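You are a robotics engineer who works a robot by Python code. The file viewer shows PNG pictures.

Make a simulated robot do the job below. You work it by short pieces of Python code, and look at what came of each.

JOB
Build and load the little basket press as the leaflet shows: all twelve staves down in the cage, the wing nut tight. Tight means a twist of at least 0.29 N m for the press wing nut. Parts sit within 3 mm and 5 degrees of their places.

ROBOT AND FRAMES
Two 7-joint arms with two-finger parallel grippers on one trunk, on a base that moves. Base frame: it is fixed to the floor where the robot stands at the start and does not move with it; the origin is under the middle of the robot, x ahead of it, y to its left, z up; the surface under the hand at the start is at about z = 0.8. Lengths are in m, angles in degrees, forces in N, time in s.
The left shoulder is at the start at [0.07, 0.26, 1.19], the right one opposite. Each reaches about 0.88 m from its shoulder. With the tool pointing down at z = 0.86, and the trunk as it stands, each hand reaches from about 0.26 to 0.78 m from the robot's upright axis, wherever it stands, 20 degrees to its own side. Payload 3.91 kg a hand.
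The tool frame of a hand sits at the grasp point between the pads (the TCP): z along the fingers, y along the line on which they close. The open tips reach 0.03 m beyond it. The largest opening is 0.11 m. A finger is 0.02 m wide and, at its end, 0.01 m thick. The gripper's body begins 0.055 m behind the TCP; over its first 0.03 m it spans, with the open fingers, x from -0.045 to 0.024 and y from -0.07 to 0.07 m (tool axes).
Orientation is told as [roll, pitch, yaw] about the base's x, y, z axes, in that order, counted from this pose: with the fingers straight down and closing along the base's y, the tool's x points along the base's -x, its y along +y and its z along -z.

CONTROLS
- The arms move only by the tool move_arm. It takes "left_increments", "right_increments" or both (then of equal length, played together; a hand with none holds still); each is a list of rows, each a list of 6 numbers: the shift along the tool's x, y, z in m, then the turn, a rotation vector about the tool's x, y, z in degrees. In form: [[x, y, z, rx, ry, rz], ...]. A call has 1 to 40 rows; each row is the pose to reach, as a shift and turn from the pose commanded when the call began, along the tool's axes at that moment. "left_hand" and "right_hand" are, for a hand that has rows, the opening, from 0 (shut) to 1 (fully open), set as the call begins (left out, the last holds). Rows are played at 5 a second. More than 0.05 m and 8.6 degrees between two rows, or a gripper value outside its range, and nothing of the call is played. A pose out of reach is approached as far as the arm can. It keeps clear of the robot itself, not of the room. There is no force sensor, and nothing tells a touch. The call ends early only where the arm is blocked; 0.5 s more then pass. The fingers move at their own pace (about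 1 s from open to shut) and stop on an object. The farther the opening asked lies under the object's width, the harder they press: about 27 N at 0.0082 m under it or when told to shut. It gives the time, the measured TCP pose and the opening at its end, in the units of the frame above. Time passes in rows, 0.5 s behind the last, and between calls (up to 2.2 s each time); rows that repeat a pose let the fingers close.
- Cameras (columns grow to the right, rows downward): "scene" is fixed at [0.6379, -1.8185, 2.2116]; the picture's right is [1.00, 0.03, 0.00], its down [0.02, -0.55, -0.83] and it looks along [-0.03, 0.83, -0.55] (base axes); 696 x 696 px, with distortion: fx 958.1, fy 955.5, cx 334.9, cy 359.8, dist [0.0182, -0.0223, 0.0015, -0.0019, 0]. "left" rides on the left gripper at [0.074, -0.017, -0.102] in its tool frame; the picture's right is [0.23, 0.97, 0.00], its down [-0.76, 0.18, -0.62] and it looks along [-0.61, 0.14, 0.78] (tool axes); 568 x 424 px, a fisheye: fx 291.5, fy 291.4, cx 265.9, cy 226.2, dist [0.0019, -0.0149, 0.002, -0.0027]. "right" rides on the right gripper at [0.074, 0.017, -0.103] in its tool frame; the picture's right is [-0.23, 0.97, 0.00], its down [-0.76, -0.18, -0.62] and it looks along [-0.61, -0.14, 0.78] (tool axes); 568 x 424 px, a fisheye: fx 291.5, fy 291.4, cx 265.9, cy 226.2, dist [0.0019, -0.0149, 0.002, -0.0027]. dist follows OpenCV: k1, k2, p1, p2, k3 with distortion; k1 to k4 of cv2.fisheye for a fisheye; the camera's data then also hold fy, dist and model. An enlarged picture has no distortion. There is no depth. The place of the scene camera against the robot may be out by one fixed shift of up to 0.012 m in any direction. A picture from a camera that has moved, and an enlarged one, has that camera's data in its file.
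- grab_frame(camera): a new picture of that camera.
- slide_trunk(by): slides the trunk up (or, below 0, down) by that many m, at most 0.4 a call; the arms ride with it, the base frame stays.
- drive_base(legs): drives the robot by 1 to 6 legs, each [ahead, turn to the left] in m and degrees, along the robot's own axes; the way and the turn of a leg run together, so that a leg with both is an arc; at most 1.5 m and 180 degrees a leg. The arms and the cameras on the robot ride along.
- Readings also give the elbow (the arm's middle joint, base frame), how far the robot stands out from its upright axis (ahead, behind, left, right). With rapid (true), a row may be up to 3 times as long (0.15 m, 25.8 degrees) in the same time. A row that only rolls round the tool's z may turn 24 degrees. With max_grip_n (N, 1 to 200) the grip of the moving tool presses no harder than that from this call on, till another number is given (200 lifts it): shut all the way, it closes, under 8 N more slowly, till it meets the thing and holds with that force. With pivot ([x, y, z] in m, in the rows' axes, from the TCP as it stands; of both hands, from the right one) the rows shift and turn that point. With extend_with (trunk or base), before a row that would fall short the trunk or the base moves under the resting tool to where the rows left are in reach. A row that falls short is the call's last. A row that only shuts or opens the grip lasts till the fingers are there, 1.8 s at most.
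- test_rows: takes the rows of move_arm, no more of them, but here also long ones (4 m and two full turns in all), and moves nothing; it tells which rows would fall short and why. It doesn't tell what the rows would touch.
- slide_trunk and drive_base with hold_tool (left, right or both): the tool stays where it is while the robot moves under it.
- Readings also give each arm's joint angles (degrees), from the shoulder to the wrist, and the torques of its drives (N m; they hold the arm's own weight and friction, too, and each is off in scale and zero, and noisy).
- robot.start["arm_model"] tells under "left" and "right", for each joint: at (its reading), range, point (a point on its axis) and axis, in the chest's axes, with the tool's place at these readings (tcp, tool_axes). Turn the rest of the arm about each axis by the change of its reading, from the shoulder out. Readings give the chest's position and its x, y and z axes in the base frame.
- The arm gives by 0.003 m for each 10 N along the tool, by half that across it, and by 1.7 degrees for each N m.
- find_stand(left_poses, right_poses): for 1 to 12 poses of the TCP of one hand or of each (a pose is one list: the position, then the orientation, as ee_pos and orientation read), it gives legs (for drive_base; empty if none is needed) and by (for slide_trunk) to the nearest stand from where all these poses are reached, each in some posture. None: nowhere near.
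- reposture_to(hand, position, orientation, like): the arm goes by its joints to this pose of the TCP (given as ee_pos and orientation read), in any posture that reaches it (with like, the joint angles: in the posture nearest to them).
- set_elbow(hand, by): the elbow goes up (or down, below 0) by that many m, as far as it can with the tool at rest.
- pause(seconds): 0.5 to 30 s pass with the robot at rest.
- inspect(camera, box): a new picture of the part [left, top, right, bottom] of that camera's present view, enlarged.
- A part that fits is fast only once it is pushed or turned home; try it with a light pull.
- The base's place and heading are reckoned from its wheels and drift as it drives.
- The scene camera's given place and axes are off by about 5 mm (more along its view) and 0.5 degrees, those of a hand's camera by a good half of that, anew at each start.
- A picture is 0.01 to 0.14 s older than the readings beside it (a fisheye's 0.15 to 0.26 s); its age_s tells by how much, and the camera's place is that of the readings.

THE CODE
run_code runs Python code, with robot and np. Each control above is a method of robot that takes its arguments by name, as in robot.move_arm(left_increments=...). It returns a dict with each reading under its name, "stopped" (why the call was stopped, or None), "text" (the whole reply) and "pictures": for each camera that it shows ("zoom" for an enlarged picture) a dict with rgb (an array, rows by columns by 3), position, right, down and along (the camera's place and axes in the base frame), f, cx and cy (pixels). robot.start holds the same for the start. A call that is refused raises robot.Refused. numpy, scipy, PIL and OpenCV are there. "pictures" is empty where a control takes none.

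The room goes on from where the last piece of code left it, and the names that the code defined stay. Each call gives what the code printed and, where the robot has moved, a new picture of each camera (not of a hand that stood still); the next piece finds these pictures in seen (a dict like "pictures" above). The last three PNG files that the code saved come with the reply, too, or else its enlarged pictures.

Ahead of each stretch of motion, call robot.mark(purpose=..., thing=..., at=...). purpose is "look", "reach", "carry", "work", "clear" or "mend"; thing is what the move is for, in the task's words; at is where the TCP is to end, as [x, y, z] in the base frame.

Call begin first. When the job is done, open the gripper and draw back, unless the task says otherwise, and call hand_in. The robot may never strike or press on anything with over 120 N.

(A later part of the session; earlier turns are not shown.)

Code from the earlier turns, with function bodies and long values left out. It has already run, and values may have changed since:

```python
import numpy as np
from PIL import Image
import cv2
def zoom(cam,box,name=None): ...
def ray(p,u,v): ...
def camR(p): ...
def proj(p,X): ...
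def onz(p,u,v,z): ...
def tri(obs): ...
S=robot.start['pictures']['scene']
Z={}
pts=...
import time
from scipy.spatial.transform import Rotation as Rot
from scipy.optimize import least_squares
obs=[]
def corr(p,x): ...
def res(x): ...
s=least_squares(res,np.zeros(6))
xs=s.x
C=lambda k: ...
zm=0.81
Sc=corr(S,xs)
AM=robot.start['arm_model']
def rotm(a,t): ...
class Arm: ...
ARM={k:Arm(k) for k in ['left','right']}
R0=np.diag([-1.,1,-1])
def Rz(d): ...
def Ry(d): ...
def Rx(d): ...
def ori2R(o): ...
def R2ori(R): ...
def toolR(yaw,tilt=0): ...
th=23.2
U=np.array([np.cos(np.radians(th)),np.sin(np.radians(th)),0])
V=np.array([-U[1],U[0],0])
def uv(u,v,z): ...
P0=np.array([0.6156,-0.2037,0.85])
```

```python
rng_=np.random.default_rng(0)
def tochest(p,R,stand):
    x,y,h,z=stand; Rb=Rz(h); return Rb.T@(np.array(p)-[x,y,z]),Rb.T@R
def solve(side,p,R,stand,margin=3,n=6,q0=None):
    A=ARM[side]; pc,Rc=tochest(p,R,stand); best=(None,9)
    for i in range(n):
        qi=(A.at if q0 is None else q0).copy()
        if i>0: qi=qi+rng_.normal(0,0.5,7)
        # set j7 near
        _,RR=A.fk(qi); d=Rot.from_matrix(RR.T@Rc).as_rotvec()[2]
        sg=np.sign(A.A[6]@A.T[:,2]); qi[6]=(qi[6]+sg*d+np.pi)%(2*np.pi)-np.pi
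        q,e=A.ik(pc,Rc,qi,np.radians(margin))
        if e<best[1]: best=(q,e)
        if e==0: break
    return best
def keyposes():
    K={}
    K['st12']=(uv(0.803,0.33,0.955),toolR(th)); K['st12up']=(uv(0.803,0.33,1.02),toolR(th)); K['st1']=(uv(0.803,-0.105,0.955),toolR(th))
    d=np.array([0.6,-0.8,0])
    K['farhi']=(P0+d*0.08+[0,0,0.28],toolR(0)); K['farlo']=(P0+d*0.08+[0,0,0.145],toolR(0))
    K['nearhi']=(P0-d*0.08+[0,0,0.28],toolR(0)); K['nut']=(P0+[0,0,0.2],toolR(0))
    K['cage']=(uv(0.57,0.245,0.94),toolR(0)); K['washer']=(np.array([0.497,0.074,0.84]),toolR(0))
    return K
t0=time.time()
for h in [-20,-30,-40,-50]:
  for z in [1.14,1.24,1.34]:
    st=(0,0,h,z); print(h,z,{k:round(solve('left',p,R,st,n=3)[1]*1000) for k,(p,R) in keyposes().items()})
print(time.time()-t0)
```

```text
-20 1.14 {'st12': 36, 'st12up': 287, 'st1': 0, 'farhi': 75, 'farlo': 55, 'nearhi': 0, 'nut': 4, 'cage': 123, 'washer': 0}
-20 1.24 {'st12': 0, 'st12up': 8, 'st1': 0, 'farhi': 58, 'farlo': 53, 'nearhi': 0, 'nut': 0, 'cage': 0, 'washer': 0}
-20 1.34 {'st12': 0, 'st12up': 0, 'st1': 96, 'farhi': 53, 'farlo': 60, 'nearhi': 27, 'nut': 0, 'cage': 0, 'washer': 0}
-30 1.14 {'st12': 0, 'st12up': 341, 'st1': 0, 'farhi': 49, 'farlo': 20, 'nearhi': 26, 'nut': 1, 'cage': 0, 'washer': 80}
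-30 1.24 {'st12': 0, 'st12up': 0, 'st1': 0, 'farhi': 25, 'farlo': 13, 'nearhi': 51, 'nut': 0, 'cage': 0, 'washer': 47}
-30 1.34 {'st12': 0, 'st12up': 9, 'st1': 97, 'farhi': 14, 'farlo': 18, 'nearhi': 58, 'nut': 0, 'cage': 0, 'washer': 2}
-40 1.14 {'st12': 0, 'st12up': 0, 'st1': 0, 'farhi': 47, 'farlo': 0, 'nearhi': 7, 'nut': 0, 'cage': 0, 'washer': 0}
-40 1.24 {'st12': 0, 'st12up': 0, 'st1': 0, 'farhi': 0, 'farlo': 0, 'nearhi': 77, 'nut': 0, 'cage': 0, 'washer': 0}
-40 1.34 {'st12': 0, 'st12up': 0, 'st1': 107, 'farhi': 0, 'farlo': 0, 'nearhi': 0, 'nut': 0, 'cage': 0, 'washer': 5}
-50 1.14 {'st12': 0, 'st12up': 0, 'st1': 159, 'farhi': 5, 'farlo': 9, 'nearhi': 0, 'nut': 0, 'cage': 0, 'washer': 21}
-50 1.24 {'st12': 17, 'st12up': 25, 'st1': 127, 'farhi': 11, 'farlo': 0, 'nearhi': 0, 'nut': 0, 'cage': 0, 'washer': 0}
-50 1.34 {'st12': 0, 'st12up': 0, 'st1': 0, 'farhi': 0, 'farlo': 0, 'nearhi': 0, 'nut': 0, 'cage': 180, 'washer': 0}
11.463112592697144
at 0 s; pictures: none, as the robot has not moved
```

```python
def rotv(a,t):
    t=np.asarray(t); K=np.array([[0,-a[2],a[1]],[a[2],0,-a[0]],[-a[1],a[0],0]])
    return np.eye(3)+np.sin(t)[...,None,None]*K+(1-np.cos(t))[...,None,None]*(K@K)
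def mv(R,v): return np.einsum('...ij,...j->...i',R,v)
def sub1(a,u,v):
    up=u-(u@a)[...,None]*a; vp=v-(v@a)[...,None]*a
    return np.arctan2(np.cross(up,vp)@a,(up*vp).sum(-1))
def sub2(a1,a2,u,v,sg):
    # R(a1,t1)R(a2,t2)u=v
    c=a1@a2; al=(c*(u@a2)-(v@a1))/(c*c-1); be=(c*(v@a1)-(u@a2))/(c*c-1); n=np.cross(a1,a2)
    g2=((u*u).sum(-1)-al**2-be**2-2*al*be*c)/(n@n)
    with np.errstate(invalid='ignore'): g=sg*np.sqrt(g2)
    z=al[...,None]*a1+be[...,None]*a2+g[...,None]*n
    return sub1(a1,z,v),sub1(a2,u,z)
def allik(side,pc,Rc,step=2):
    A=ARM[side]; Sh=A.P[1]; W=A.P[5]; a=A.A
    Rg=Rc@A.T.T; tg=pc-Rg@A.tcp; Sx=Rg.T@(Sh-tg)
    D=np.linalg.norm(Sx-W)
    q5=np.radians(np.arange(-84,84.1,step)); d5=q5-A.at[4]; R5=rotv(a[4],d5)
    W1=mv(R5,W-A.P[4])+A.P[4]
    u=W1-A.P[3]; v=Sh-A.P[3]; up=u-(u@a[3])[:,None]*a[3]; vp=v-(v@a[3])*a[3]
    d2=D*D-((u-v)@a[3])**2; t0=np.arctan2(np.cross(up,vp)@a[3],up@vp); nu=np.linalg.norm(up,axis=1); nv=np.linalg.norm(vp)
    with np.errstate(invalid='ignore'): ac=np.arccos((nu**2+nv**2-d2)/(2*nu*nv))
    out=[]
    for s4 in (1,-1):
        d4=t0+s4*ac; R4=rotv(a[3],d4)
        s=mv(R4.swapaxes(-1,-2),Sh-A.P[3])+A.P[3]; s=mv(R5.swapaxes(-1,-2),s-A.P[4])+A.P[4]
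        for s6 in (1,-1):
            d6,d7=sub2(a[5],a[6],np.broadcast_to(Sx-W,s.shape),s-W,s6)
            R47=R4@R5@rotv(a[5],d6)@rotv(a[6],d7); R13=Rg@R47.swapaxes(-1,-2)
            for s1 in (1,-1):
                d1,d2_=sub2(a[0],a[1],np.broadcast_to(a[2],s.shape),mv(R13,a[2]),s1)
                R3=(rotv(a[0],d1)@rotv(a[1],d2_)).swapaxes(-1,-2)@R13
                e=np.cross(a[2],[0,0,1.]); d3=sub1(a[2],np.broadcast_to(e,s.shape),mv(R3,e))
                q=np.stack([d1,d2_,d3,d4,d5,d6,d7],-1)+A.at; q=(q+np.pi)%(2*np.pi)-np.pi
                out.append(q)
    q=np.concatenate(out); q=q[~np.isnan(q).any(1)]
    m=np.minimum(q-A.rng[:,0],A.rng[:,1]-q)
    return np.degrees(q),np.degrees(m),D
def marg(side,p,R,stand,use7=False,ret=False):
    pc,Rc=tochest(p,R,stand); q,m,D=allik(side,pc,Rc)
    if len(q)==0: return (-99,None) if ret else -99
    mm=m[:,:7 if use7 else 6].min(1); i=mm.argmax()
    return (mm[i],q[i]) if ret else mm[i]
q,m,D=allik('left',ARM['left'].tcp,ARM['left'].T); print(q[m.min(1)>-1])
for h in [-20,-30,-35,-40,-45,-50]:
  for z in [1.14,1.24,1.34,1.42]:
    st=(0,0,h,z); print(h,z,{k:round(marg('left',p,R,st)) for k,(p,R) in keyposes().items()})
```

```text
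[[ 131.341    40.0146 -121.7236   96.3048  -84.       29.9507  139.149 ]
 [ 132.6273   39.4602 -124.1895   96.6733  -82.       30.8465  139.6217]
 [ 133.8595   38.874  -126.589    97.0319  -80.       31.708   140.1168]
 [ 135.0378   38.2585 -128.9233   97.3805  -78.       32.5357  140.6328]
 [ 136.1627   37.6164 -131.1941   97.719   -76.       33.3305  141.1682]
 [ 137.235    36.9499 -133.4032   98.0476  -74.       34.0929  141.7216]
 [ 138.2557   36.2613 -135.5528   98.3663  -72.       34.8238  142.2917]
 [ 139.2259   35.5525 -137.6451   98.675   -70.       35.5238  142.8774]
 [ 140.147    34.8255 -139.6824   98.9739  -68.       36.1938  143.4774]
 [ 141.0203   34.0819 -141.667    99.2629  -66.       36.8347  144.0906]
 [ 141.8471   33.3232 -143.6014   99.5423  -64.       37.4471  144.716 ]
 [ 142.6289   32.551  -145.488    99.8119  -62.       38.032   145.3527]
 [ 143.367    31.7666 -147.3291  100.0719  -60.       38.5901  145.9998]
 [ 137.6345  -13.5807  131.9206  100.8027   54.       40.1171 -172.7687]
 [ 136.8245  -14.155   130.3134  100.5713   56.       39.635  -172.0953]
 [ 135.9882  -14.7122  128.6811  100.3306   58.       39.1284 -171.4299]
 [ 135.1254  -15.2514  127.0224  100.0804   60.       38.5966 -170.7733]
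 [ 134.2358  -15.7717  125.3364   99.8207   62.       38.0389 -170.1262]
 [ 133.3194  -16.2723  123.6221   99.5513   64.       37.4544 -169.4895]
 [ 132.376   -16.7522  121.8785   99.2723   66.       36.8423 -168.864 ]
 [ 131.4055  -17.2102  120.1047   98.9835   68.       36.2018 -168.2507]
 [ 130.4081  -17.6454  118.2997   98.6849   70.       35.5322 -167.6507]
 [ 129.3838  -18.0564  116.4626   98.3765   72.       34.8325 -167.065 ]
 [ 128.3326  -18.442   114.5927   98.0581   74.       34.1021 -166.4948]
 [ 127.255   -18.801   112.6892   97.7298   76.       33.3401 -165.9413]
 [ 126.1513  -19.1318  110.7515   97.3915   78.       32.5458 -165.4058]
 [ 125.0219  -19.433   108.7791   97.0432   80.       31.7184 -164.8897]
 [ 123.8675  -19.7032  106.7715   96.6849   82.       30.8574 -164.3944]
 [ 122.6891  -19.9406  104.7287   96.3166   84.       29.9621 -163.9215]
 [ -48.65    139.9882   58.2683   96.3048  -84.       29.9507  139.149 ]
 [ -47.3637  140.5425   55.8026   96.6733  -82.       30.8465  139.6217]
 [ -46.1316  141.1288   53.4032   97.0319  -80.       31.708   140.1168]
 [ -44.9534  141.7442   51.0691   97.3805  -78.       32.5357  140.6328]
 [ -43.8287  142.3864   48.7984   97.719   -76.       33.3305  141.1682]
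 [ -42.7565  143.0528   46.5893   98.0476  -74.       34.0929  141.7216]
 [ -41.7359  143.7415   44.4399   98.3663  -72.       34.8238  142.2917]
 [ -40.7658  144.4502   42.3477   98.675   -70.       35.5238  142.8774]
 [ -39.8448  145.1773   40.3105   98.9739  -68.       36.1938  143.4774]
 [ -38.9716  145.9209   38.326    99.2629  -66.       36.8347  144.0906]
 [ -38.1449  146.6795   36.3918   99.5423  -64.       37.4471  144.716 ]
 [ -37.3632  147.4517   34.5053   99.8119  -62.       38.032   145.3527]]
-20 1.14 {'st12': 31, 'st12up': 33, 'st1': 13, 'farhi': -99, 'farlo': -99, 'nearhi': 16, 'nut': 0, 'cage': 15, 'washer': 22}
-20 1.24 {'st12': 26, 'st12up': 30, 'st1': 16, 'farhi': -99, 'farlo': -99, 'nearhi': 21, 'nut': 8, 'cage': 19, 'washer': 24}
-20 1.34 {'st12': 24, 'st12up': 24, 'st1': 26, 'farhi': -99, 'farlo': -99, 'nearhi': 22, 'nut': 7, 'cage': 28, 'washer': 28}
-20 1.42 {'st12': 31, 'st12up': 26, 'st1': 26, 'farhi': -99, 'farlo': -99, 'nearhi': 23, 'nut': 9, 'cage': 38, 'washer': 32}
-30 1.14 {'st12': 32, 'st12up': 26, 'st1': 22, 'farhi': 4, 'farlo': 8, 'nearhi': 16, 'nut': 14, 'cage': 14, 'washer': 13}
-30 1.24 {'st12': 40, 'st12up': 36, 'st1': 22, 'farhi': 3, 'farlo': 14, 'nearhi': 20, 'nut': 18, 'cage': 18, 'washer': 23}
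-30 1.34 {'st12': 26, 'st12up': 44, 'st1': 22, 'farhi': 11, 'farlo': 14, 'nearhi': 22, 'nut': 21, 'cage': 27, 'washer': 29}
-30 1.42 {'st12': 36, 'st12up': 30, 'st1': 32, 'farhi': 14, 'farlo': -99, 'nearhi': 23, 'nut': 22, 'cage': 36, 'washer': 35}
-35 1.14 {'st12': 32, 'st12up': 26, 'st1': 26, 'farhi': -1, 'farlo': 1, 'nearhi': 16, 'nut': 15, 'cage': 15, 'washer': 9}
-35 1.24 {'st12': 40, 'st12up': 34, 'st1': 24, 'farhi': 1, 'farlo': 9, 'nearhi': 20, 'nut': 19, 'cage': 19, 'washer': 19}
-35 1.34 {'st12': 52, 'st12up': 44, 'st1': 23, 'farhi': 6, 'farlo': 20, 'nearhi': 22, 'nut': 22, 'cage': 27, 'washer': 30}
-35 1.42 {'st12': 40, 'st12up': 51, 'st1': 30, 'farhi': 14, 'farlo': 19, 'nearhi': 22, 'nut': 23, 'cage': 36, 'washer': 37}
-40 1.14 {'st12': 31, 'st12up': 26, 'st1': 29, 'farhi': -7, 'farlo': 10, 'nearhi': 14, 'nut': 15, 'cage': 16, 'washer': 5}
-40 1.24 {'st12': 39, 'st12up': 33, 'st1': 26, 'farhi': 6, 'farlo': 16, 'nearhi': 18, 'nut': 18, 'cage': 20, 'washer': 15}
-40 1.34 {'st12': 50, 'st12up': 42, 'st1': 24, 'farhi': 14, 'farlo': 19, 'nearhi': 20, 'nut': 22, 'cage': 28, 'washer': 30}
-40 1.42 {'st12': 40, 'st12up': 52, 'st1': 31, 'farhi': 18, 'farlo': 26, 'nearhi': 22, 'nut': 24, 'cage': 37, 'washer': 40}
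-45 1.14 {'st12': 31, 'st12up': 26, 'st1': 32, 'farhi': -9, 'farlo': 12, 'nearhi': 12, 'nut': 14, 'cage': 18, 'washer': 2}
-45 1.24 {'st12': 36, 'st12up': 33, 'st1': 28, 'farhi': 12, 'farlo': 18, 'nearhi': 16, 'nut': 18, 'cage': 22, 'washer': 12}
-45 1.34 {'st12': 34, 'st12up': 32, 'st1': 24, 'farhi': 16, 'farlo': 21, 'nearhi': 18, 'nut': 21, 'cage': 31, 'washer': 28}
-45 1.42 {'st12': 32, 'st12up': 36, 'st1': 32, 'farhi': 19, 'farlo': 24, 'nearhi': 20, 'nut': 24, 'cage': 39, 'washer': 42}
-50 1.14 {'st12': 27, 'st12up': 25, 'st1': 36, 'farhi': 6, 'farlo': 14, 'nearhi': 10, 'nut': 12, 'cage': 21, 'washer': 0}
-50 1.24 {'st12': 30, 'st12up': 29, 'st1': 36, 'farhi': 15, 'farlo': 18, 'nearhi': 14, 'nut': 16, 'cage': 25, 'washer': 10}
-50 1.34 {'st12': 26, 'st12up': 22, 'st1': 24, 'farhi': 16, 'farlo': 22, 'nearhi': 17, 'nut': 20, 'cage': 33, 'washer': 25}
-50 1.42 {'st12': 28, 'st12up': 27, 'st1': 36, 'farhi': 20, 'farlo': 24, 'nearhi': 20, 'nut': 24, 'cage': 28, 'washer': 40}
at 0 s; pictures: none, as the robot has not moved
```

```python
Z['s_mats']=zoom('scene',[195,290,290,385],'a.png')
Z['s_bags']=zoom('scene',[300,310,395,405],'b.png')
Z['s_grip']=zoom('scene',[270,225,410,365],'c.png')
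def height(p,X,u,v):
    # z of pixel on the vertical plane facing the camera through X
    d=ray(p,u,v); n=np.array([X[0]-p['position'][0],X[1]-p['position'][1],0]); t=((np.array(X)-p['position'])@n)/(d@n); return p['position']+t*d
```

```text
at 0 s; pictures: a.png, b.png, c.png
```

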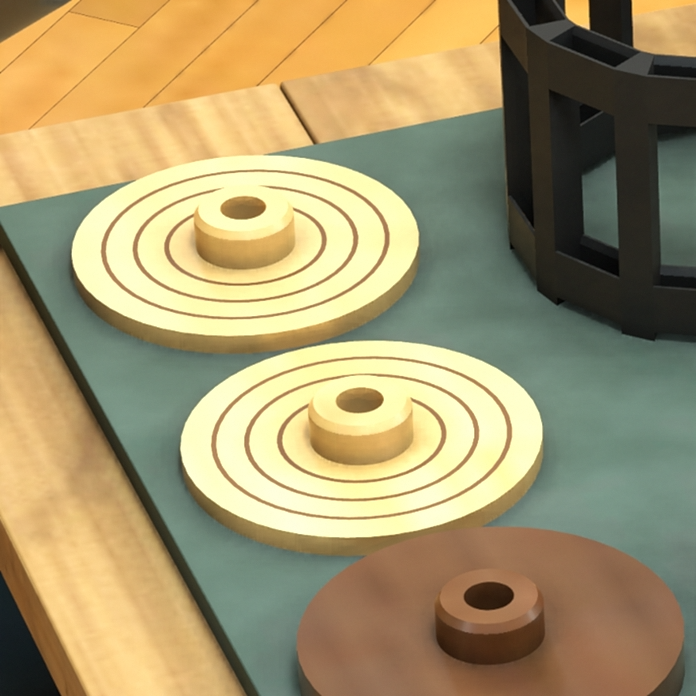

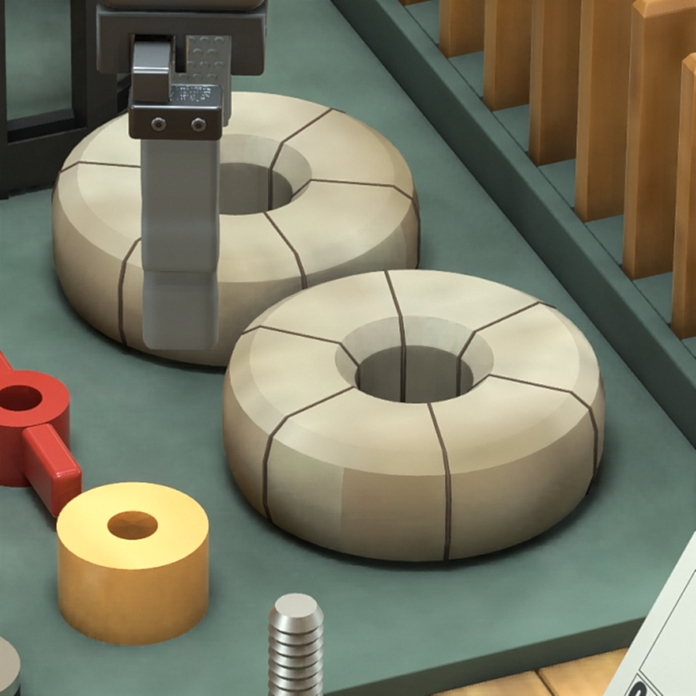

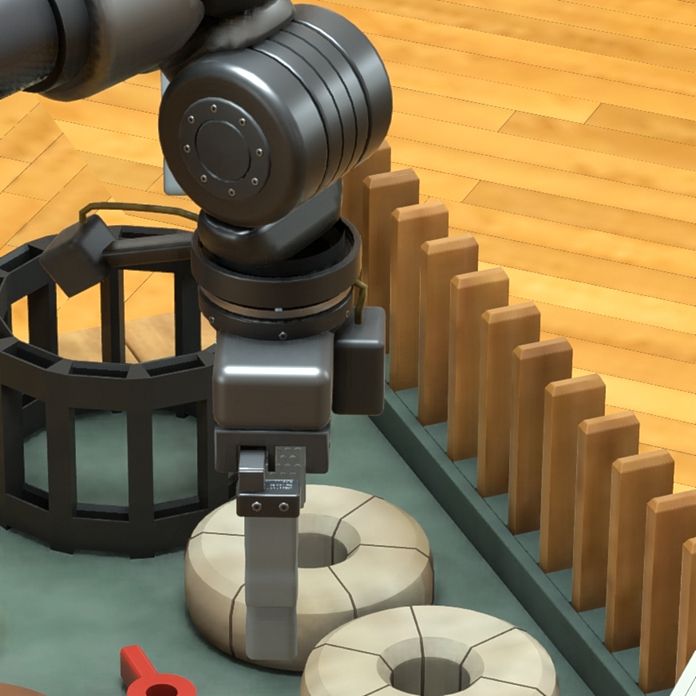

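```python
def marg2(p,R,stand,side='left'):
    pc,Rc=tochest(p,R,stand); q,m,D=allik(side,pc,Rc)
    if len(q)==0: return -99,None
    ok=(q[:,2]<30)&(q[:,0]>-10)
    if not ok.any(): return -98,None
    q=q[ok];m=m[ok]; mm=m.min(1); i=mm.argmax(); return mm[i],q[i]
def horizR(yaw,s): # fingers horizontal toward yaw, closing vertically
    return toolR(yaw,90)@Rz(90*s)
yaws=list(range(-180,180,20))
for st in [(0,0,-38,1.38)]:
    print(st); print(' '*12,' '.join('%4d'%y for y in yaws))
    def row(n,f): print('%-12s'%n,' '.join('%4d'%marg2(*f(y),st)[0] for y in yaws))
    def tl(c,t): return lambda y:(np.array(c)-toolR(y,t)[:,2]*0.02,toolR(y,t))
    row('mat1',tl([0.2926,0.441,0.83],43)); row('mat2',tl([0.351,0.309,0.83],43)); row('plate',tl([0.41,0.172,0.84],0))
    row('P hi',tl(P0+[0,0,0.24],43)); row('P lo',tl(P0+[0,0,0.02],43))
    row('bag1',tl([0.65,0.215,0.85],30)); row('bag2',tl([0.585,0.331,0.85],30))
    row('P hi30',tl(P0+[0,0,0.26],30)); row('P lo30',tl(P0+[0,0,0.045],30))
    row('bag1-',tl([0.65,0.215,0.85],-30)); row('bag2-',tl([0.585,0.331,0.85],-30))
    row('P hi-30',tl(P0+[0,0,0.26],-30)); row('P lo-30',tl(P0+[0,0,0.045],-30))
    row('P down',tl(P0+[0,0,0.2],0)); row('st12',tl(uv(0.803,0.33,0.95),0)); row('st1',tl(uv(0.803,-0.105,0.95),0))
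    for s in (1,-1):
        def hz(c): return lambda y:(np.array(c)-horizR(y,s)[:,2]*0.1,horizR(y,s))
        row('cage%d'%s,hz([0.5,0.48,0.913])); row('Pc hi',hz(P0+[0,0,0.32])); row('Pc lo',hz(P0+[0,0,0.103]))
    def rim(c,s): return lambda y:(np.array(c)+toolR(y)[:,1]*0.08*s,toolR(y))
    for s in (1,-1):
        row('stv hi%d'%s,rim(P0+[0,0,0.27],s)); row('stv lo',rim(P0+[0,0,0.145],s))
```

```text
(0, 0, -38, 1.38)
             -180 -160 -140 -120 -100  -80  -60  -40  -20    0   20   40   60   80  100  120  140  160
mat1           44   57   53   32    0    1   -4  -10  -13   -5    3   14   23    7   18   24   30   35
mat2           34   46   52   51   50   28   12  -13   -9    0    7    9    9    3   10   15   21   27
plate          21   21   21   21   21   21   21   21   21   10    2   20   21   21   21   21   21   21
P hi            4   12   34   42   47   37   31   20   15   10    6    2  -17   -6   -3  -99  -99   -7
P lo          -99  -99   20   47   57   63   57   54   47   34   25   19   14  -99  -99  -99  -99  -99
bag1           12   22   33   44   56   63   55   48   44   42   38   31   20   18   15   15   14   12
bag2           24   28   38   52   64   61   55   48   43   38   25    7   28   21   20   19   20   20
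P hi30          0   21   30   35   37   36   32   13    6   15   12    8    4  -15  -10   -7   -7   -4
P lo30        -99   14   34   41   46   50   48   41   38   28   20   16   16   15  -99  -99  -99  -99
bag1-          42   43   31   20   18   15   15   14   12   12   22   20   14   30   46   55   48   44
bag2-          38   36   39   28   21   20   19   20   20   24   28   24   15   26   44   55   48   43
P hi-30        15   12    8    4  -15  -10   -7   -7   -5    0   12   29   35   37   36   32   26   20
P lo-30        28   20   16   20   18  -99  -99  -99  -99  -99   18   22   37   46   50   48   41   38
P down         21   21   21   21   21   21   21   21   10    7   20   21   21   21   21   21   21   21
st12           51   51   51   51   51   51   51   51   51   51   39   23    7   14   34   51   51   51
st1            26   26   26   26   26   26   26   26   26   26   23   12    8   22   26   26   26   26
cage1         -99  -99  -99  -99  -99  -99  -99   -1   -1  -18  -18  -15  -16  -18  -20   -6  -99  -99
Pc hi         -99  -99    9   49   48   28   13    9   16    3  -13  -19  -99  -99  -99  -99  -99  -99
Pc lo         -99  -99  -99  -99   58   61   49   43   24    6    3  -99  -99  -99  -99  -99  -99  -99
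cage-1        -99  -99  -99  -99  -99  -99  -99   -1   -1  -18  -18  -15  -16  -18  -20   -6  -99  -99
Pc hi         -99  -99    9   41   36   28   13    9   16    3  -13  -19  -99  -99  -99  -99  -99  -99
Pc lo         -99  -99  -99  -99   55   56   49   43   24    6    3  -99  -99  -99  -99  -99  -99  -99
stv hi1        18   16   15   15   15   18   18   19   10    6   20   21   21   22   22   21   21   20
stv lo         21   21   24   26   21   21   22   24   16    4   22   24   24   24   24   24   24   22
stv hi-1       20   20   21   21   22   22   21   17    8    5   11   15   15   15   18   18   19   20
stv lo         24   24   24   24   24   24   24   21   14   15   21   24   22   20   21   22   24   24
at 0 s; pictures: none, as the robot has not moved
```

```python
# cage top corners from left camera
pc_=Z['l_cage']
outer=np.array([(262,171),(347,204),(381,292),(360,388),(307,465),(234,513),(165,529),(98,503),(54,441),(37,353),(68,261)],float)
inner=np.array([(263,218),(324,251),(347,316),(330,398),(283,460),(222,494),(163,504),(113,485),(82,438),(82,370),(111,296),(175,237)],float)
for z in (0.92,0.923,0.926):
    for nm,pp in (('o',outer),('i',inner)):
        X=onz(pc_,pp[:,0],pp[:,1],z)[:,:2]
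        s=least_squares(lambda x:np.linalg.norm(X-x[:2],axis=1)-x[2],[0.5,0.48,0.08]); print(z,nm,s.x,np.round(s.fun*1000,1))
print(np.degrees(np.arctan2(*(X-s.x[:2]).T[::-1])))
cg=s.x[:2]
print(onz(C('s_cage'),[115,142,218,347],[229,275,317,322],0.923))
def marg3(p,R,stand,side='left'):
    pc,Rc=tochest(p,R,stand); q,m,D=allik(side,pc,Rc)
    if len(q)==0: return -99,None
    mm=m.min(1); i=mm.argmax(); return mm[i],q[i]
for h in (-30,-38):
 for z in (1.1,1.2,1.3,1.42):
    st=(0,0,h,z); print(st); 
    if z==1.1: print(' '*12,' '.join('%4d'%y for y in yaws))
    def row(n,f): print('%-12s'%n,' '.join('%4d'%marg3(*f(y),st)[0] for y in yaws))
    s=1
    def hz(c): return lambda y:(np.array(c)-horizR(y,s)[:,2]*0.1,horizR(y,s))
    row('cage',hz([cg[0],cg[1],0.913])); row('cage hi',hz([cg[0],cg[1],1.1])); row('Pc hi',hz(P0+[0,0,0.32])); row('Pc lo',hz(P0+[0,0,0.103]))
```

```text
0.92 o [0.4762 0.4741 0.093 ] [-4.8 -2.1 -0.   1.3  2.6  0.8  0.7 -4.2 -4.5  3.8  6.4]
0.92 i [0.4768 0.4783 0.0744] [-0.8 -0.7 -0.3  1.3  1.3 -1.7 -0.5  0.3  0.5 -0.7  1.   0.3]
0.923 o [0.4759 0.4728 0.0921] [-4.7 -2.1 -0.   1.3  2.6  0.8  0.7 -4.2 -4.4  3.8  6.3]
0.923 i [0.4765 0.4769 0.0737] [-0.7 -0.7 -0.3  1.2  1.2 -1.7 -0.5  0.3  0.5 -0.7  1.   0.3]
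0.926 o [0.4756 0.4715 0.0912] [-4.7 -2.1 -0.   1.3  2.5  0.7  0.7 -4.1 -4.4  3.7  6.2]
0.926 i [0.4762 0.4756 0.0729] [-0.7 -0.7 -0.3  1.2  1.2 -1.6 -0.5  0.3  0.5 -0.7  0.9  0.3]
[-171.899   158.7965  130.0692   97.789    67.9145   37.2834    6.7551  -23.3546  -53.366   -82.9845 -111.1983 -139.4268]
[[0.3907 0.4663 0.923 ]
 [0.4058 0.4268 0.923 ]
 [0.4409 0.3924 0.923 ]
 [0.4957 0.3902 0.923 ]]
(0, 0, -30, 1.1)
             -180 -160 -140 -120 -100  -80  -60  -40  -20    0   20   40   60   80  100  120  140  160
cage          -12  -99  -99  -99  -28    0   18    8   20   11   -2  -10   -8    3   10   15   29   12
cage hi        -8  -32  -99  -44  -20    2   11    5   14    0  -17  -30  -24   -8   -7   10   26   13
Pc hi         -99  -99    8   50   45   24    8    3    0   -9  -23  -18  -99  -99  -99  -99  -99  -99
Pc lo         -99  -99  -99   48   49   28   13    8   10   -1  -20  -15  -99  -99  -99  -99  -99  -99
(0, 0, -30, 1.2)
cage          -99  -99  -99  -99  -99   -8   10    8   21   15   11    5    7    7    9   18   31    6
cage hi        -9  -34  -99  -99  -21    2   14    7   18    4  -12  -23  -19   -4   10   17   27   13
Pc hi         -99  -99    9   51   44   23    6    2   -4  -13  -25  -19  -99  -99  -99  -99  -99  -99
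Pc lo         -99  -99  -99   41   58   38   24   20   20    3  -18   -9  -99  -99  -99  -99  -99  -99
(0, 0, -30, 1.3)
cage          -99  -99  -99  -99  -99  -99    8   15   21   17   15   21   13    7   10   21   13  -99
cage hi       -13  -99  -99  -99  -99    0   18    8   20   13   -1   -8   -6    4   10   15   30   11
Pc hi         -99  -99  -99   49   48   27   11    7    8   -3  -21  -15  -99  -99  -99  -99  -99  -99
Pc lo         -99  -99  -99   26   66   52   40   36   23    5   -5  -99  -99  -99  -99  -99  -99  -99
(0, 0, -30, 1.42)
cage          -99  -99  -99  -99  -99  -99  -99  -99   27   24   23   21   13   10   16   16  -99  -99
cage hi       -99  -99  -99  -99  -99  -99   11    9   21   15   12   11   12    7    9   19   25    2
Pc hi         -99  -99  -99   40   59   38   25   21   20    3  -18   -9  -99  -99  -99  -99  -99  -99
Pc lo         -99  -99  -99  -99   33   59   54   40   21    6  -99  -99  -99  -99  -99  -99  -99  -99
(0, 0, -38, 1.1)
             -180 -160 -140 -120 -100  -80  -60  -40  -20    0   20   40   60   80  100  120  140  160
cage           -7  -99  -99  -99  -99   -7   10    1   16   16    1   -9   -9    0   16   21   36   17
cage hi        -3  -27  -99  -99  -28   -4    4   -2   10    6  -12  -27  -27  -12   -1    6   22   19
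Pc hi         -99  -99   18   54   38   17    1   -3    0   -6  -18  -31  -11  -99  -99  -99  -99  -99
Pc lo         -99  -99   15   52   42   22    6    2    9    0  -15  -27   -8  -99  -99  -99  -99  -99
(0, 0, -38, 1.2)
cage          -99  -99  -99  -99  -99  -99    9    0   17   13    9    6    6    9   14   24   34   12
cage hi        -4  -29  -99  -99  -30   -4    8    0   14    9   -7  -20  -21   -8    9   20   32   19
Pc hi         -99  -99   19   54   38   16    0   -4   -4  -10  -20  -32  -12  -99  -99  -99  -99  -99
Pc lo         -99  -99  -99   46   52   32   19   14   20    5  -12  -13  -99  -99  -99  -99  -99  -99
(0, 0, -38, 1.3)
cage          -99  -99  -99  -99  -99  -99  -99   16   18   13   11   18   12    8   15   27   13  -99
cage hi        -7  -99  -99  -99  -99   -8   10    1   16   15    2   -7   -7    2   16   21   37   17
Pc hi         -99  -99   16   52   41   20    5    0    7    0  -15  -29   -9  -99  -99  -99  -99  -99
Pc lo         -99  -99  -99   35   66   47   35   31   24    7  -13   -3  -99  -99  -99  -99  -99  -99
(0, 0, -38, 1.42)
cage          -99  -99  -99  -99  -99  -99  -99  -99   27   21   20   19   12   11   19   16  -99  -99
cage hi       -99  -99  -99  -99  -99  -99    6    4   17   12    8   13   11    8   14   25   29    7
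Pc hi         -99  -99  -99   46   52   33   19   15   20    5  -12  -11  -99  -99  -99  -99  -99  -99
Pc lo         -99  -99  -99  -99   46   65   56   41   23    4    7  -99  -99  -99  -99  -99  -99  -99
at 0 s; pictures: none, as the robot has not moved
```

```python
LOG=[]
cur={'r':robot.start}
def upd(r):
    cur['r']=r; LOG.append({k:v for k,v in r.items() if k not in('pictures',)}); return r
def pose(side='left',r=None):
    r=r or cur['r']; return np.array(r[side+'_ee_pos'],float),ori2R(r[side+'_orientation'])
robot.mark(purpose='reach',thing='first press mat',at=[0.351,0.32,0.84])
r=upd(robot.slide_trunk(by=0.2)); print(r['text'])
r=upd(robot.drive_base(legs=[[0,-38]])); print(r['text'])
```

```text
time_s: 3.1
left_ee_pos: [0.5211, 0.3592, 1.3173]
left_orientation: [-0.1, 0.0, 0.0]
left_width: 0.1102
left_joint angles: [131.8, 39.9, -122.0, 96.3, -84.0, 30.3, 139.1]
left_joint torques: [18.69, -5.19, 6.79, -3.37, 0.16, 0.15, -0.06]
left_elbow: [0.3088, 0.4834, 1.5804]
right_ee_pos: [0.5835, -0.1219, 1.3561]
right_orientation: [-0.1, 0.1, -0.1]
right_width: 0.1101
right_joint angles: [126.7, 5.5, -116.6, 69.7, -83.8, 41.7, 147.7]
right_joint torques: [23.27, 1.14, 5.49, -3.63, -0.28, -0.08, -0.04]
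right_elbow: [0.3826, -0.2692, 1.6033]
trunk travel left (down, up): [-0.9, 0.04]
robot x, y, heading: [0.0003, -0.0024, -0.0]
stands out: [0.637, 0.284, 0.566, 0.349]
chest position: [-0.0, -0.0003, 1.3872]
chest axes: [[1.0, 0.0, -0.0004], [0.0, 1.0, -0.0002], [0.0004, 0.0002, 1.0]]
time_s: 5.5
left_ee_pos: [0.6334, -0.0381, 1.3181]
left_orientation: [-0.1, -0.1, -38.1]
left_width: 0.1102
left_joint angles: [131.7, 39.8, -122.0, 96.0, -84.1, 30.3, 138.9]
left_joint torques: [18.38, -4.57, 6.98, -3.06, 0.37, 0.04, -0.01]
left_elbow: [0.5422, 0.1882, 1.5798]
right_ee_pos: [0.384, -0.455, 1.3568]
right_orientation: [-0.1, 0.0, -38.1]
right_width: 0.1101
right_joint angles: [126.7, 5.5, -116.4, 69.8, -83.8, 41.6, 147.9]
right_joint torques: [21.88, 0.78, 4.56, -4.7, -0.21, -0.07, -0.04]
right_elbow: [0.1359, -0.446, 1.6025]
trunk travel left (down, up): [-0.897, 0.043]
robot x, y, heading: [0.0001, -0.002, -38.2]
stands out: [0.636, 0.284, 0.566, 0.347]
chest position: [0.0006, 0.0003, 1.3872]
chest axes: [[0.7867, -0.6173, 0.0], [0.6173, 0.7867, -0.0011], [0.0007, 0.0009, 1.0]]
at 5 s; pictures: scene, right, left
```

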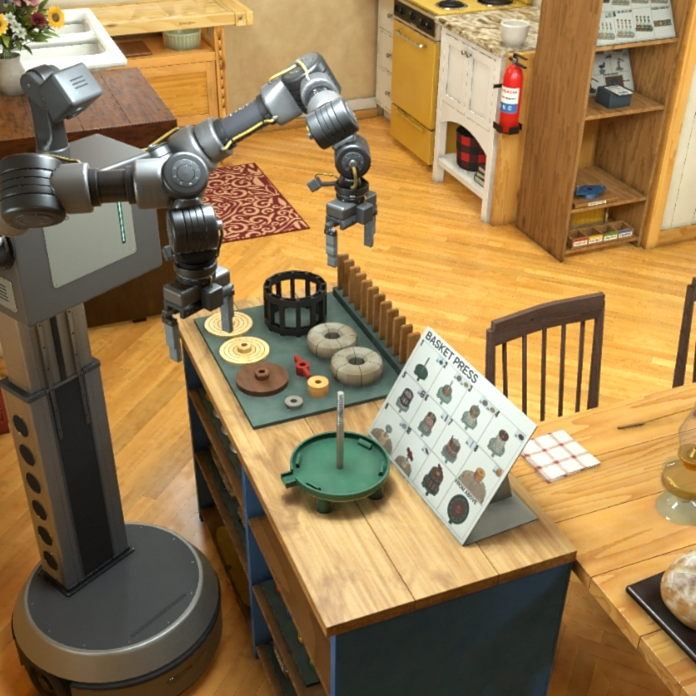

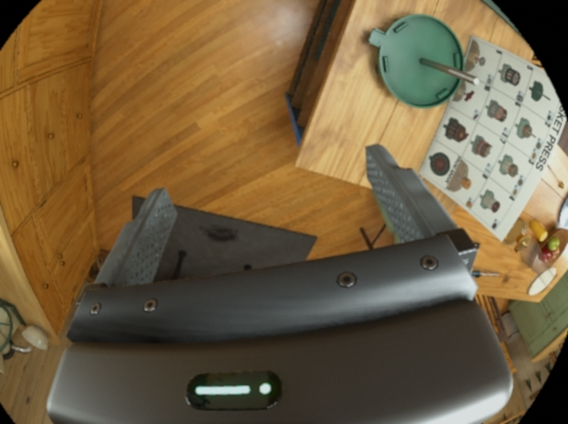

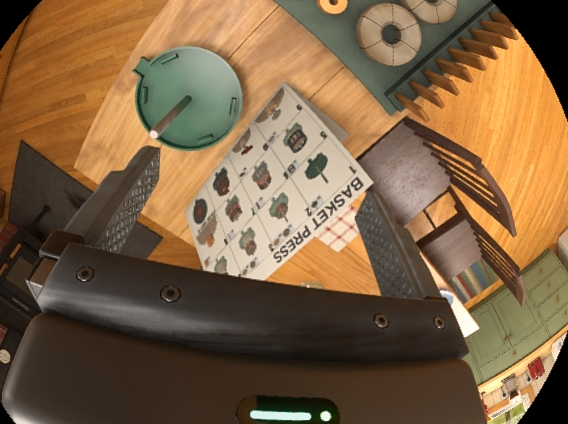

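```python
import pickle
from PIL import ImageDraw
SZ={'scene':(696,696),'left':(568,424),'right':(568,424)}
CAL={'scene':xs.copy(),'left':np.zeros(6),'right':np.zeros(6)}   # scene: world shift+rot ; hands: in camera axes
def fix(p,cam):
    q=dict(p); x=CAL[cam]; R=camR(p)
    if cam=='scene': R2=Rot.from_rotvec(x[3:]).as_matrix()@R; q['position']=np.array(p['position'])+x[:3]
    else: R2=R@Rot.from_rotvec(x[3:]).as_matrix(); q['position']=np.array(p['position'])+R@x[:3]
    q['right'],q['down'],q['along']=R2.T; return q
def view(cam,X,rad,N=900,maxz=6.0,up=(0,0,1)):
    """virtual pinhole picture aimed at X, stitched from enlargements"""
    g0=robot.grab_frame(camera=cam)['pictures'][cam]; g=fix(g0,cam)
    X=np.array(X,float); a=X-g['position']; D=np.linalg.norm(a); a/=D
    rt=np.cross(a,up); rt/=np.linalg.norm(rt); dn=np.cross(a,rt); f=N/2*D/rad
    v=dict(position=g['position'],right=rt,down=dn,along=a,f=f,cx=(N-1)/2,cy=(N-1)/2,cam=cam)
    gx,gy=np.meshgrid(np.arange(N),np.arange(N)); dirs=ray(v,gx.ravel(),gy.ravel()); Pw=g['position']+dirs
    px=proj(g,Pw); W,H=SZ[cam]
    ins=(px[:,0]>=0)&(px[:,0]<=W-1)&(px[:,1]>=0)&(px[:,1]<=H-1)
    zf=min(maxz,max(1.0,f/g['f']*1.1)); B=int(min(W/zf,220))
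    lo=px[ins].min(0); hi=px[ins].max(0); out=np.zeros((N*N,3),np.uint8); best=np.full(N*N,1e9)
    n=np.maximum(1,np.ceil((hi-lo+2)/(B-4))).astype(int)
    for i in range(n[0]):
        for j in range(n[1]):
            c=lo+(hi-lo)*(np.array([i,j])+0.5)/n
            if not (ins&(np.abs(px-c).max(1)<B/2)).any(): continue
            l=int(np.clip(c[0]-B/2,0,W-B)); t=int(np.clip(c[1]-B/2,0,H-B))
            try: z=fix(robot.inspect(camera=cam,box=[l,t,l+B,t+B])['pictures']['zoom'],cam)
            except robot.Refused as e: continue
            q=proj(z,Pw); n_=z['rgb'].shape[0]
            dd=np.abs(q-(n_-1)/2).max(1); m=(dd<best)&(dd<n_/2-1)&((dirs@z['along'])>0.05)
            im=cv2.remap(z['rgb'],q[:,0].reshape(N,N).astype(np.float32),q[:,1].reshape(N,N).astype(np.float32),cv2.INTER_LINEAR).reshape(-1,3)
            out[m]=im[m]; best[m]=dd[m]
    v['rgb']=out.reshape(N,N,3); v['raw']={k:b for k,b in g0.items() if k!='rgb'}; v['cal']=CAL[cam].copy()
    v['Rrel']=camR(g).T@camR(v)
    if cam!='scene': v['tool']=pose(cam)
    return v
def save(v,name,gamma=1.0):
    im=v['rgb'] if isinstance(v,dict) else v
    if gamma!=1: im=(255*(im/255.)**gamma).astype(np.uint8)
    Image.fromarray(im).save(name)
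t0=time.time()
VW={}
for cam,nm in (('scene','a.png'),('left','b.png'),('right','c.png')):
    VW[cam+'0']=view(cam,P0+[0,0,0.06],0.16,N=1000); save(VW[cam+'0'],nm)
print(time.time()-t0)
```

```text
54.19953966140747
at 5 s; pictures: a.png, b.png, c.png
```

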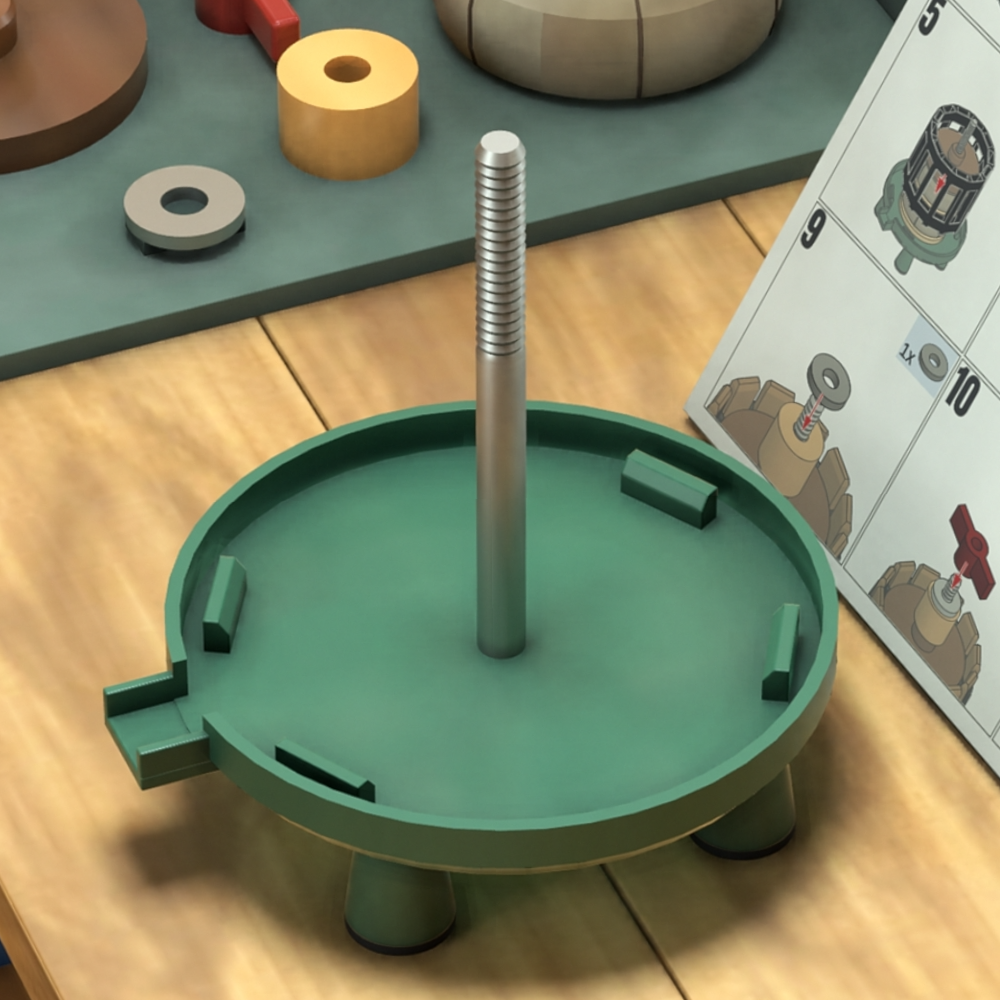

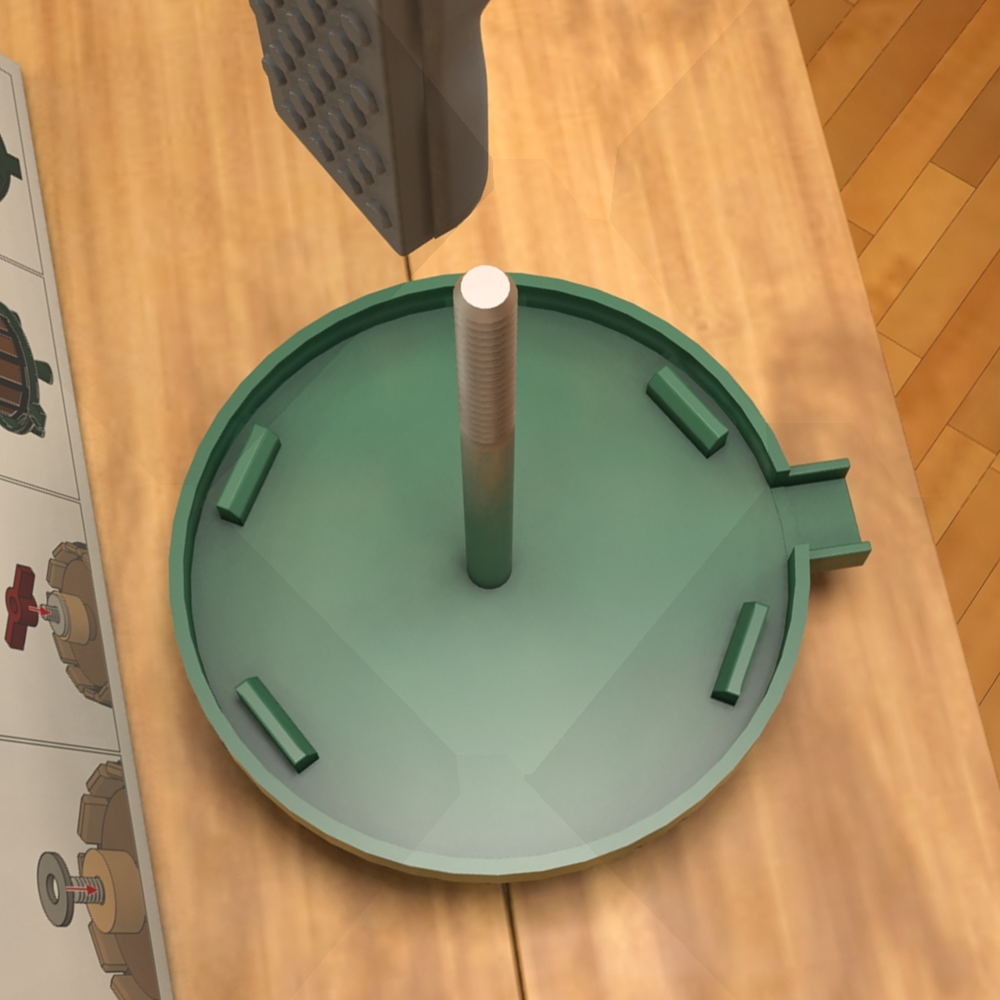

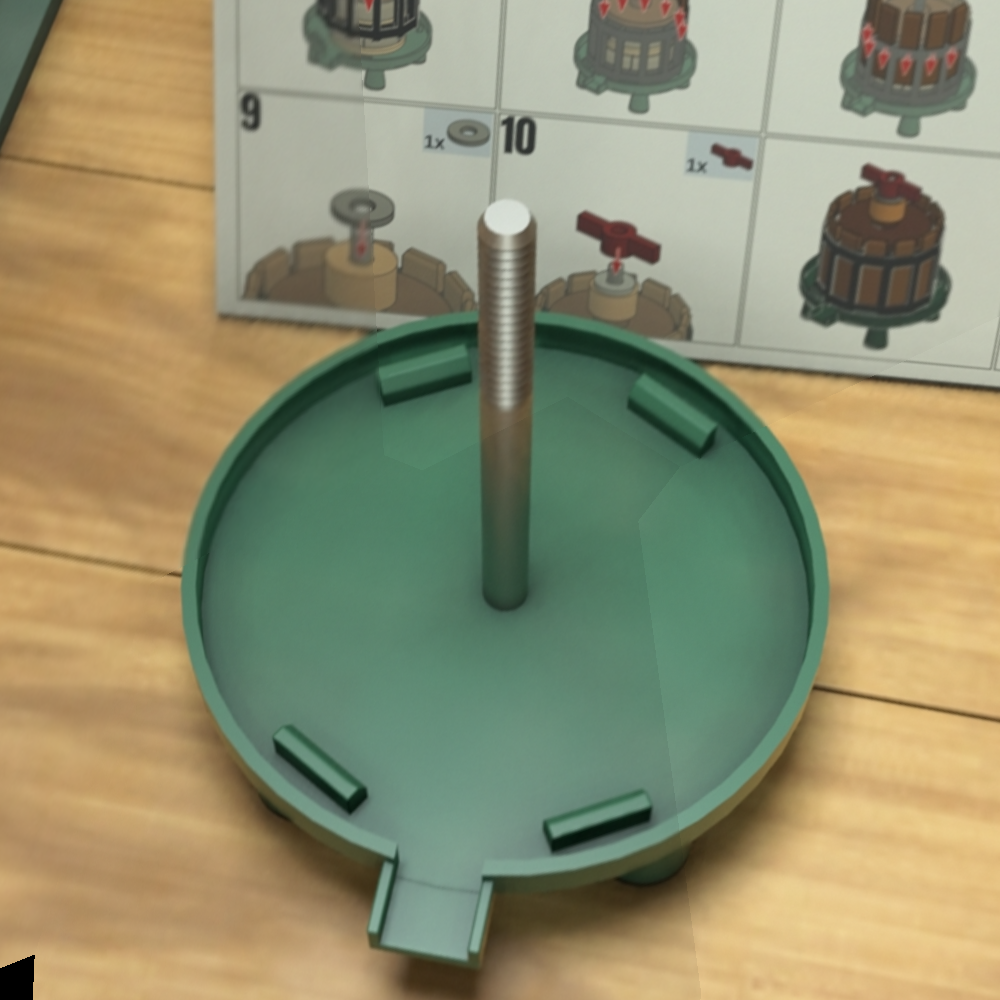

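```python
from scipy.ndimage import map_coordinates,gaussian_filter
def circ(c,r,a0=0,a1=360,n=60,R=None):
    a=np.radians(np.linspace(a0,a1,n,endpoint=(a1-a0)<360)); p=np.stack([np.cos(a),np.sin(a),0*a],1); t=np.stack([-np.sin(a),np.cos(a),0*a],1)
    if R is not None: p=p@R.T; t=t@R.T
    return np.array(c)+r*p,t
def seg(a,b,n=12,m=0.1):
    a=np.array(a,float);b=np.array(b,float); s=np.linspace(m,1-m,n)[:,None]; return a+s*(b-a),np.tile((b-a)/np.linalg.norm(b-a),(n,1))
def sil(v,c,r,z0,z1,n=12,ax=(0,0,1.)):
    ax=np.array(ax); c=np.array(c,float); d=v['position']-c; d=d-ax*(d@ax); L=np.linalg.norm(d); d/=L; s=np.cross(ax,d); k=r/L; out=[]
    for sg in (1,-1):
        o=c+r*(k*d+sg*np.sqrt(1-k*k)*s); out.append(seg(o+ax*z0,o+ax*z1,n,0))
    return cat(out)
def cat(L): return np.concatenate([l[0] for l in L]),np.concatenate([l[1] for l in L])
def azto(v,c): d=v['position']-np.array(c); return np.degrees(np.arctan2(d[1],d[0]))
def prep(v,g=0.7,s=1.0):
    if 'f32' not in v: v['f32']=gaussian_filter(255*(v['rgb']/255.)**g,(s,s,0)).astype(np.float32)
    return v['f32']
def findedge(v,uv_,nr,rg,thr=1.5):
    im=prep(v); s=np.arange(-rg-1,rg+1.01,0.5); tn=np.stack([-nr[:,1],nr[:,0]],1); pr=0
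    for o in (-2,-1,0,1,2):
        q=uv_[:,None]+nr[:,None]*s[None,:,None]+tn[:,None]*o
        pr=pr+cv2.remap(im,q[...,0].astype(np.float32),q[...,1].astype(np.float32),cv2.INTER_LINEAR,borderMode=cv2.BORDER_REPLICATE)/5
    g=np.linalg.norm(pr[:,2:]-pr[:,:-2],axis=-1); ss=s[1:-1]
    pk=np.zeros_like(g); pk[:,1:-1]=np.where((g[:,1:-1]>=g[:,2:])&(g[:,1:-1]>=g[:,:-2]),g[:,1:-1],0)
    w=np.sqrt(pk)*np.exp(-0.5*(ss/(rg*0.7))**2); i=np.clip(w.argmax(1),1,len(ss)-2); k=np.arange(len(i))
    a,b,c=g[k,i-1],g[k,i],g[k,i+1]; off=ss[i]+0.5*np.clip(0.5*(a-c)/np.minimum(a-2*b+c,-1e-6),-1,1)
    H,W=im.shape[:2]; ok=(pk[k,i]>thr)&(uv_[:,0]>3)&(uv_[:,0]<W-4)&(uv_[:,1]>3)&(uv_[:,1]<H-4)
    return uv_+nr*off[:,None],ok
def efit(model,x0,prior=None,ranges=(10,6,3,2),sig=1.0,verbose=True,thr=1.5):
    """model(x)-> list of (view(with pose), (pts,tangents))"""
    x=np.array(x0,float)
    for rg in ranges:
        M=[]
        for v,(P,T) in model(x):
            a=np.atleast_2d(proj(v,P)); b=np.atleast_2d(proj(v,P+T*1e-4)); t=b-a; t/=np.linalg.norm(t,axis=1,keepdims=True); nr=np.stack([-t[:,1],t[:,0]],1)
            e,ok=findedge(v,a,nr,rg,thr); M.append((e,nr,ok))
        def f(x):
            r=[(((np.atleast_2d(proj(v,P))-e)*nr).sum(1))[ok]/sig for (v,(P,T)),(e,nr,ok) in zip(model(x),M)]
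            r=np.concatenate(r); c=max(rg/4,0.8); r=np.sign(r)*c*np.sqrt(np.log1p((r/c)**2))
            return np.r_[r,prior(x)] if prior else r
        s=least_squares(f,x,x_scale=1e-3,diff_step=None,max_nfev=25); x=s.x
    st=[]
    for (v,(P,T)),(e,nr,ok) in zip(model(x),M):
        r=(((np.atleast_2d(proj(v,P))-e)*nr).sum(1))[ok]; st.append('%d/%d %.2f'%((np.abs(r)<1.5).sum(),len(ok),np.median(np.abs(r)) if len(r) else -1))
    try: sd=np.sqrt(np.diag(np.linalg.inv(s.jac.T@s.jac)))
    except: sd=x*np.nan
    if verbose: print('fit',st)
    return x,sd
def overlay(v,PT,name=None,gamma=1.0,col=(255,0,255),im=None,rad=1.2):
    if im is None: im=Image.fromarray((255*(v['rgb']/255.)**gamma).astype(np.uint8))
    d=ImageDraw.Draw(im); P=PT[0] if isinstance(PT,tuple) else PT
    for u,w in np.atleast_2d(proj(v,P)): d.ellipse([u-rad,w-rad,u+rad,w+rad],fill=col)
    if name: im.save(name)
    return im
def moved(v,x,about=None):
    # camera displaced in the world: shift x[:3], rotation x[3:] about its own centre
    prep(v); q=dict(v); R=Rot.from_rotvec(x[3:6]).as_matrix()@np.stack([v['right'],v['down'],v['along']],1); q['position']=v['position']+x[:3]; q['right'],q['down'],q['along']=R.T; return q
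# hand-picked points for a start
man={'scene0':dict(top=(500,141),bot=(501,645),A1=(229,650),A0=(246,571),B0=(276,756),C0=(702,528),C1=(621,491),D0=(762,697)),
 'left0':dict(top=(485,287),bot=(489,568),A1=(711,697),A0=(744,613),B0=(710,458),C0=(299,772),C1=(236,692),D0=(279,449)),
 'right0':dict(top=(507,217),bot=(505,591),A1=(367,792),A0=(291,727))}
for k in ('top','bot'): print(k,tri([(VW[n],*man[n][k]) for n in man]))
for n in man:
    print(n,{k:onz(VW[n],*p,0.85 if k!='top' else 1.051) for k,p in man[n].items()})
```

```text
top (array([ 0.6174, -0.2034,  1.0498]), [np.float64(0.0019027090820642493), np.float64(0.0017792803723695838), np.float64(0.0014293350719865687)])
bot (array([ 0.6176, -0.203 ,  0.8475]), [np.float64(0.0017411426803879684), np.float64(0.0017018778606486826), np.float64(0.001542753928911062)])
scene0 {'top': array([ 0.6158, -0.2036,  1.051 ]), 'bot': array([ 0.6161, -0.2048,  0.85  ]), 'A1': array([ 0.5277, -0.2087,  0.85  ]), 'A0': array([ 0.5313, -0.1682,  0.85  ]), 'B0': array([ 0.5452, -0.2608,  0.85  ]), 'C0': array([ 0.6821, -0.1434,  0.85  ]), 'C1': array([ 0.6551, -0.1242,  0.85  ]), 'D0': array([ 0.7007, -0.2295,  0.85  ])}
left0 {'top': array([ 0.6188, -0.2019,  1.051 ]), 'bot': array([ 0.6187, -0.201 ,  0.85  ]), 'A1': array([ 0.5336, -0.1742,  0.85  ]), 'A0': array([ 0.5285, -0.2066,  0.85  ]), 'B0': array([ 0.5517, -0.2614,  0.85  ]), 'C0': array([ 0.6627, -0.1149,  0.85  ]), 'C1': array([ 0.6916, -0.1362,  0.85  ]), 'D0': array([ 0.7037, -0.2267,  0.85  ])}
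right0 {'top': array([ 0.6163, -0.2056,  1.051 ]), 'bot': array([ 0.6166, -0.2053,  0.85  ]), 'A1': array([ 0.5293, -0.2103,  0.85  ]), 'A0': array([ 0.5339, -0.1757,  0.85  ])}
at 5 s; pictures: none, as the robot has not moved
```

```python
def e2(a): return np.array([np.cos(np.radians(a)),np.sin(np.radians(a)),0])
EZ=np.array([0,0,1.])
def lugedges(v,c,yaw,ri,hl,h1,h2,ch,tk):
    L=[]
    for a in (30,-30,150,-150):
        n=e2(yaw+a); t=e2(yaw+a+90); d=v['position']-(c+n*ri); inner=d@n<0
        prof=[(ri+ch,h2),(ri+tk,h2)]+([(ri,0),(ri,h1)] if inner else [])
        for r_,h in prof: L.append(seg(c+n*r_+EZ*h-t*hl,c+n*r_+EZ*h+t*hl,8))
        for sg in (1,-1): L.append(seg(c+n*(ri+ch)+EZ*h2+sg*t*hl,c+n*(ri+tk)+EZ*h2+sg*t*hl,2,0.35))
    return cat(L)
def basemodel(v,b,lug=True,rod=True):
    c=np.array(b[:3]); yaw=np.degrees(b[3]); L=[circ(c+EZ*b[6],b[4],yaw+12,yaw+348,90),circ(c+EZ*b[6],b[5],yaw+12,yaw+348,90)]
    if rod: L+=[circ(c+EZ*b[7],b[8],n=30),sil(v,c,b[9],0.005,0.11,20)]; az=azto(v,c); L.append(circ(c,b[9],az-70,az+70,10))
    if lug: L.append(lugedges(v,c,yaw,*b[10:16]))
    return cat(L)
b0=np.array([0.617,-0.2035,0.849,np.radians(202),0.110,0.105,0.016,0.201,0.006,0.008,0.089,0.0175,0.008,0.012,0.004,0.008])
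names=['scene0','left0','right0']
# start: shift each view to the hand-picked rod points
x0=[]
for n in names:
    s=least_squares(lambda x:np.r_[(proj(moved(VW[n],np.r_[x,0,0,0]),[b0[:3],b0[:3]+EZ*b0[7]])-[man[n]['bot'],man[n]['top']]).ravel(),x/0.003],np.zeros(3)); x0+=list(s.x)+[0,0,0]
def mdl(x): 
    out=[]
    for i,n in enumerate(names):
        v=moved(VW[n],x[16+6*i:22+6*i]); out.append((v,basemodel(v,x[:16])))
    return out
sg=np.r_[[0.01]*3,[0.006]*3,[0.002]*3,[0.003]*3,[0.002]*3,[0.003]*3]
x,sd=efit(mdl,np.r_[b0,x0],prior=lambda x:np.r_[x[16:]/sg,(x[:16]-b0)/0.01],ranges=(8,6,4,3,2))
print(x[:16],np.degrees(x[3])); print(sd[:16]*1000); print(x[16:].reshape(3,6))
for (v,PT),nm in zip(mdl(x),'abc'): overlay(v,PT,nm+'.png')
BASE=x[:16].copy(); xb=x
```

```text
fit ['358/372 0.14', '381/388 0.14', '369/372 0.29']
[ 0.6177 -0.2033  0.8502  3.5442  0.1096  0.1045  0.0157  0.2012  0.006   0.0079  0.0871  0.0167  0.008   0.0125  0.0039  0.0085] 203.06662588301197
[1.5493 1.4317 2.7861 1.9291 0.4418 0.4215 0.1418 0.8437 0.041  0.0433 0.3563 0.098  0.1582 0.15   0.0771 0.0863]
[[ 0.0024 -0.0087 -0.0001  0.0028  0.0027 -0.0018]
 [-0.0006 -0.0011 -0.0016 -0.0023  0.     -0.0018]
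 [ 0.0005  0.0015  0.0015 -0.0001 -0.0005  0.0006]]
at 5 s; pictures: a.png, b.png, c.png
```

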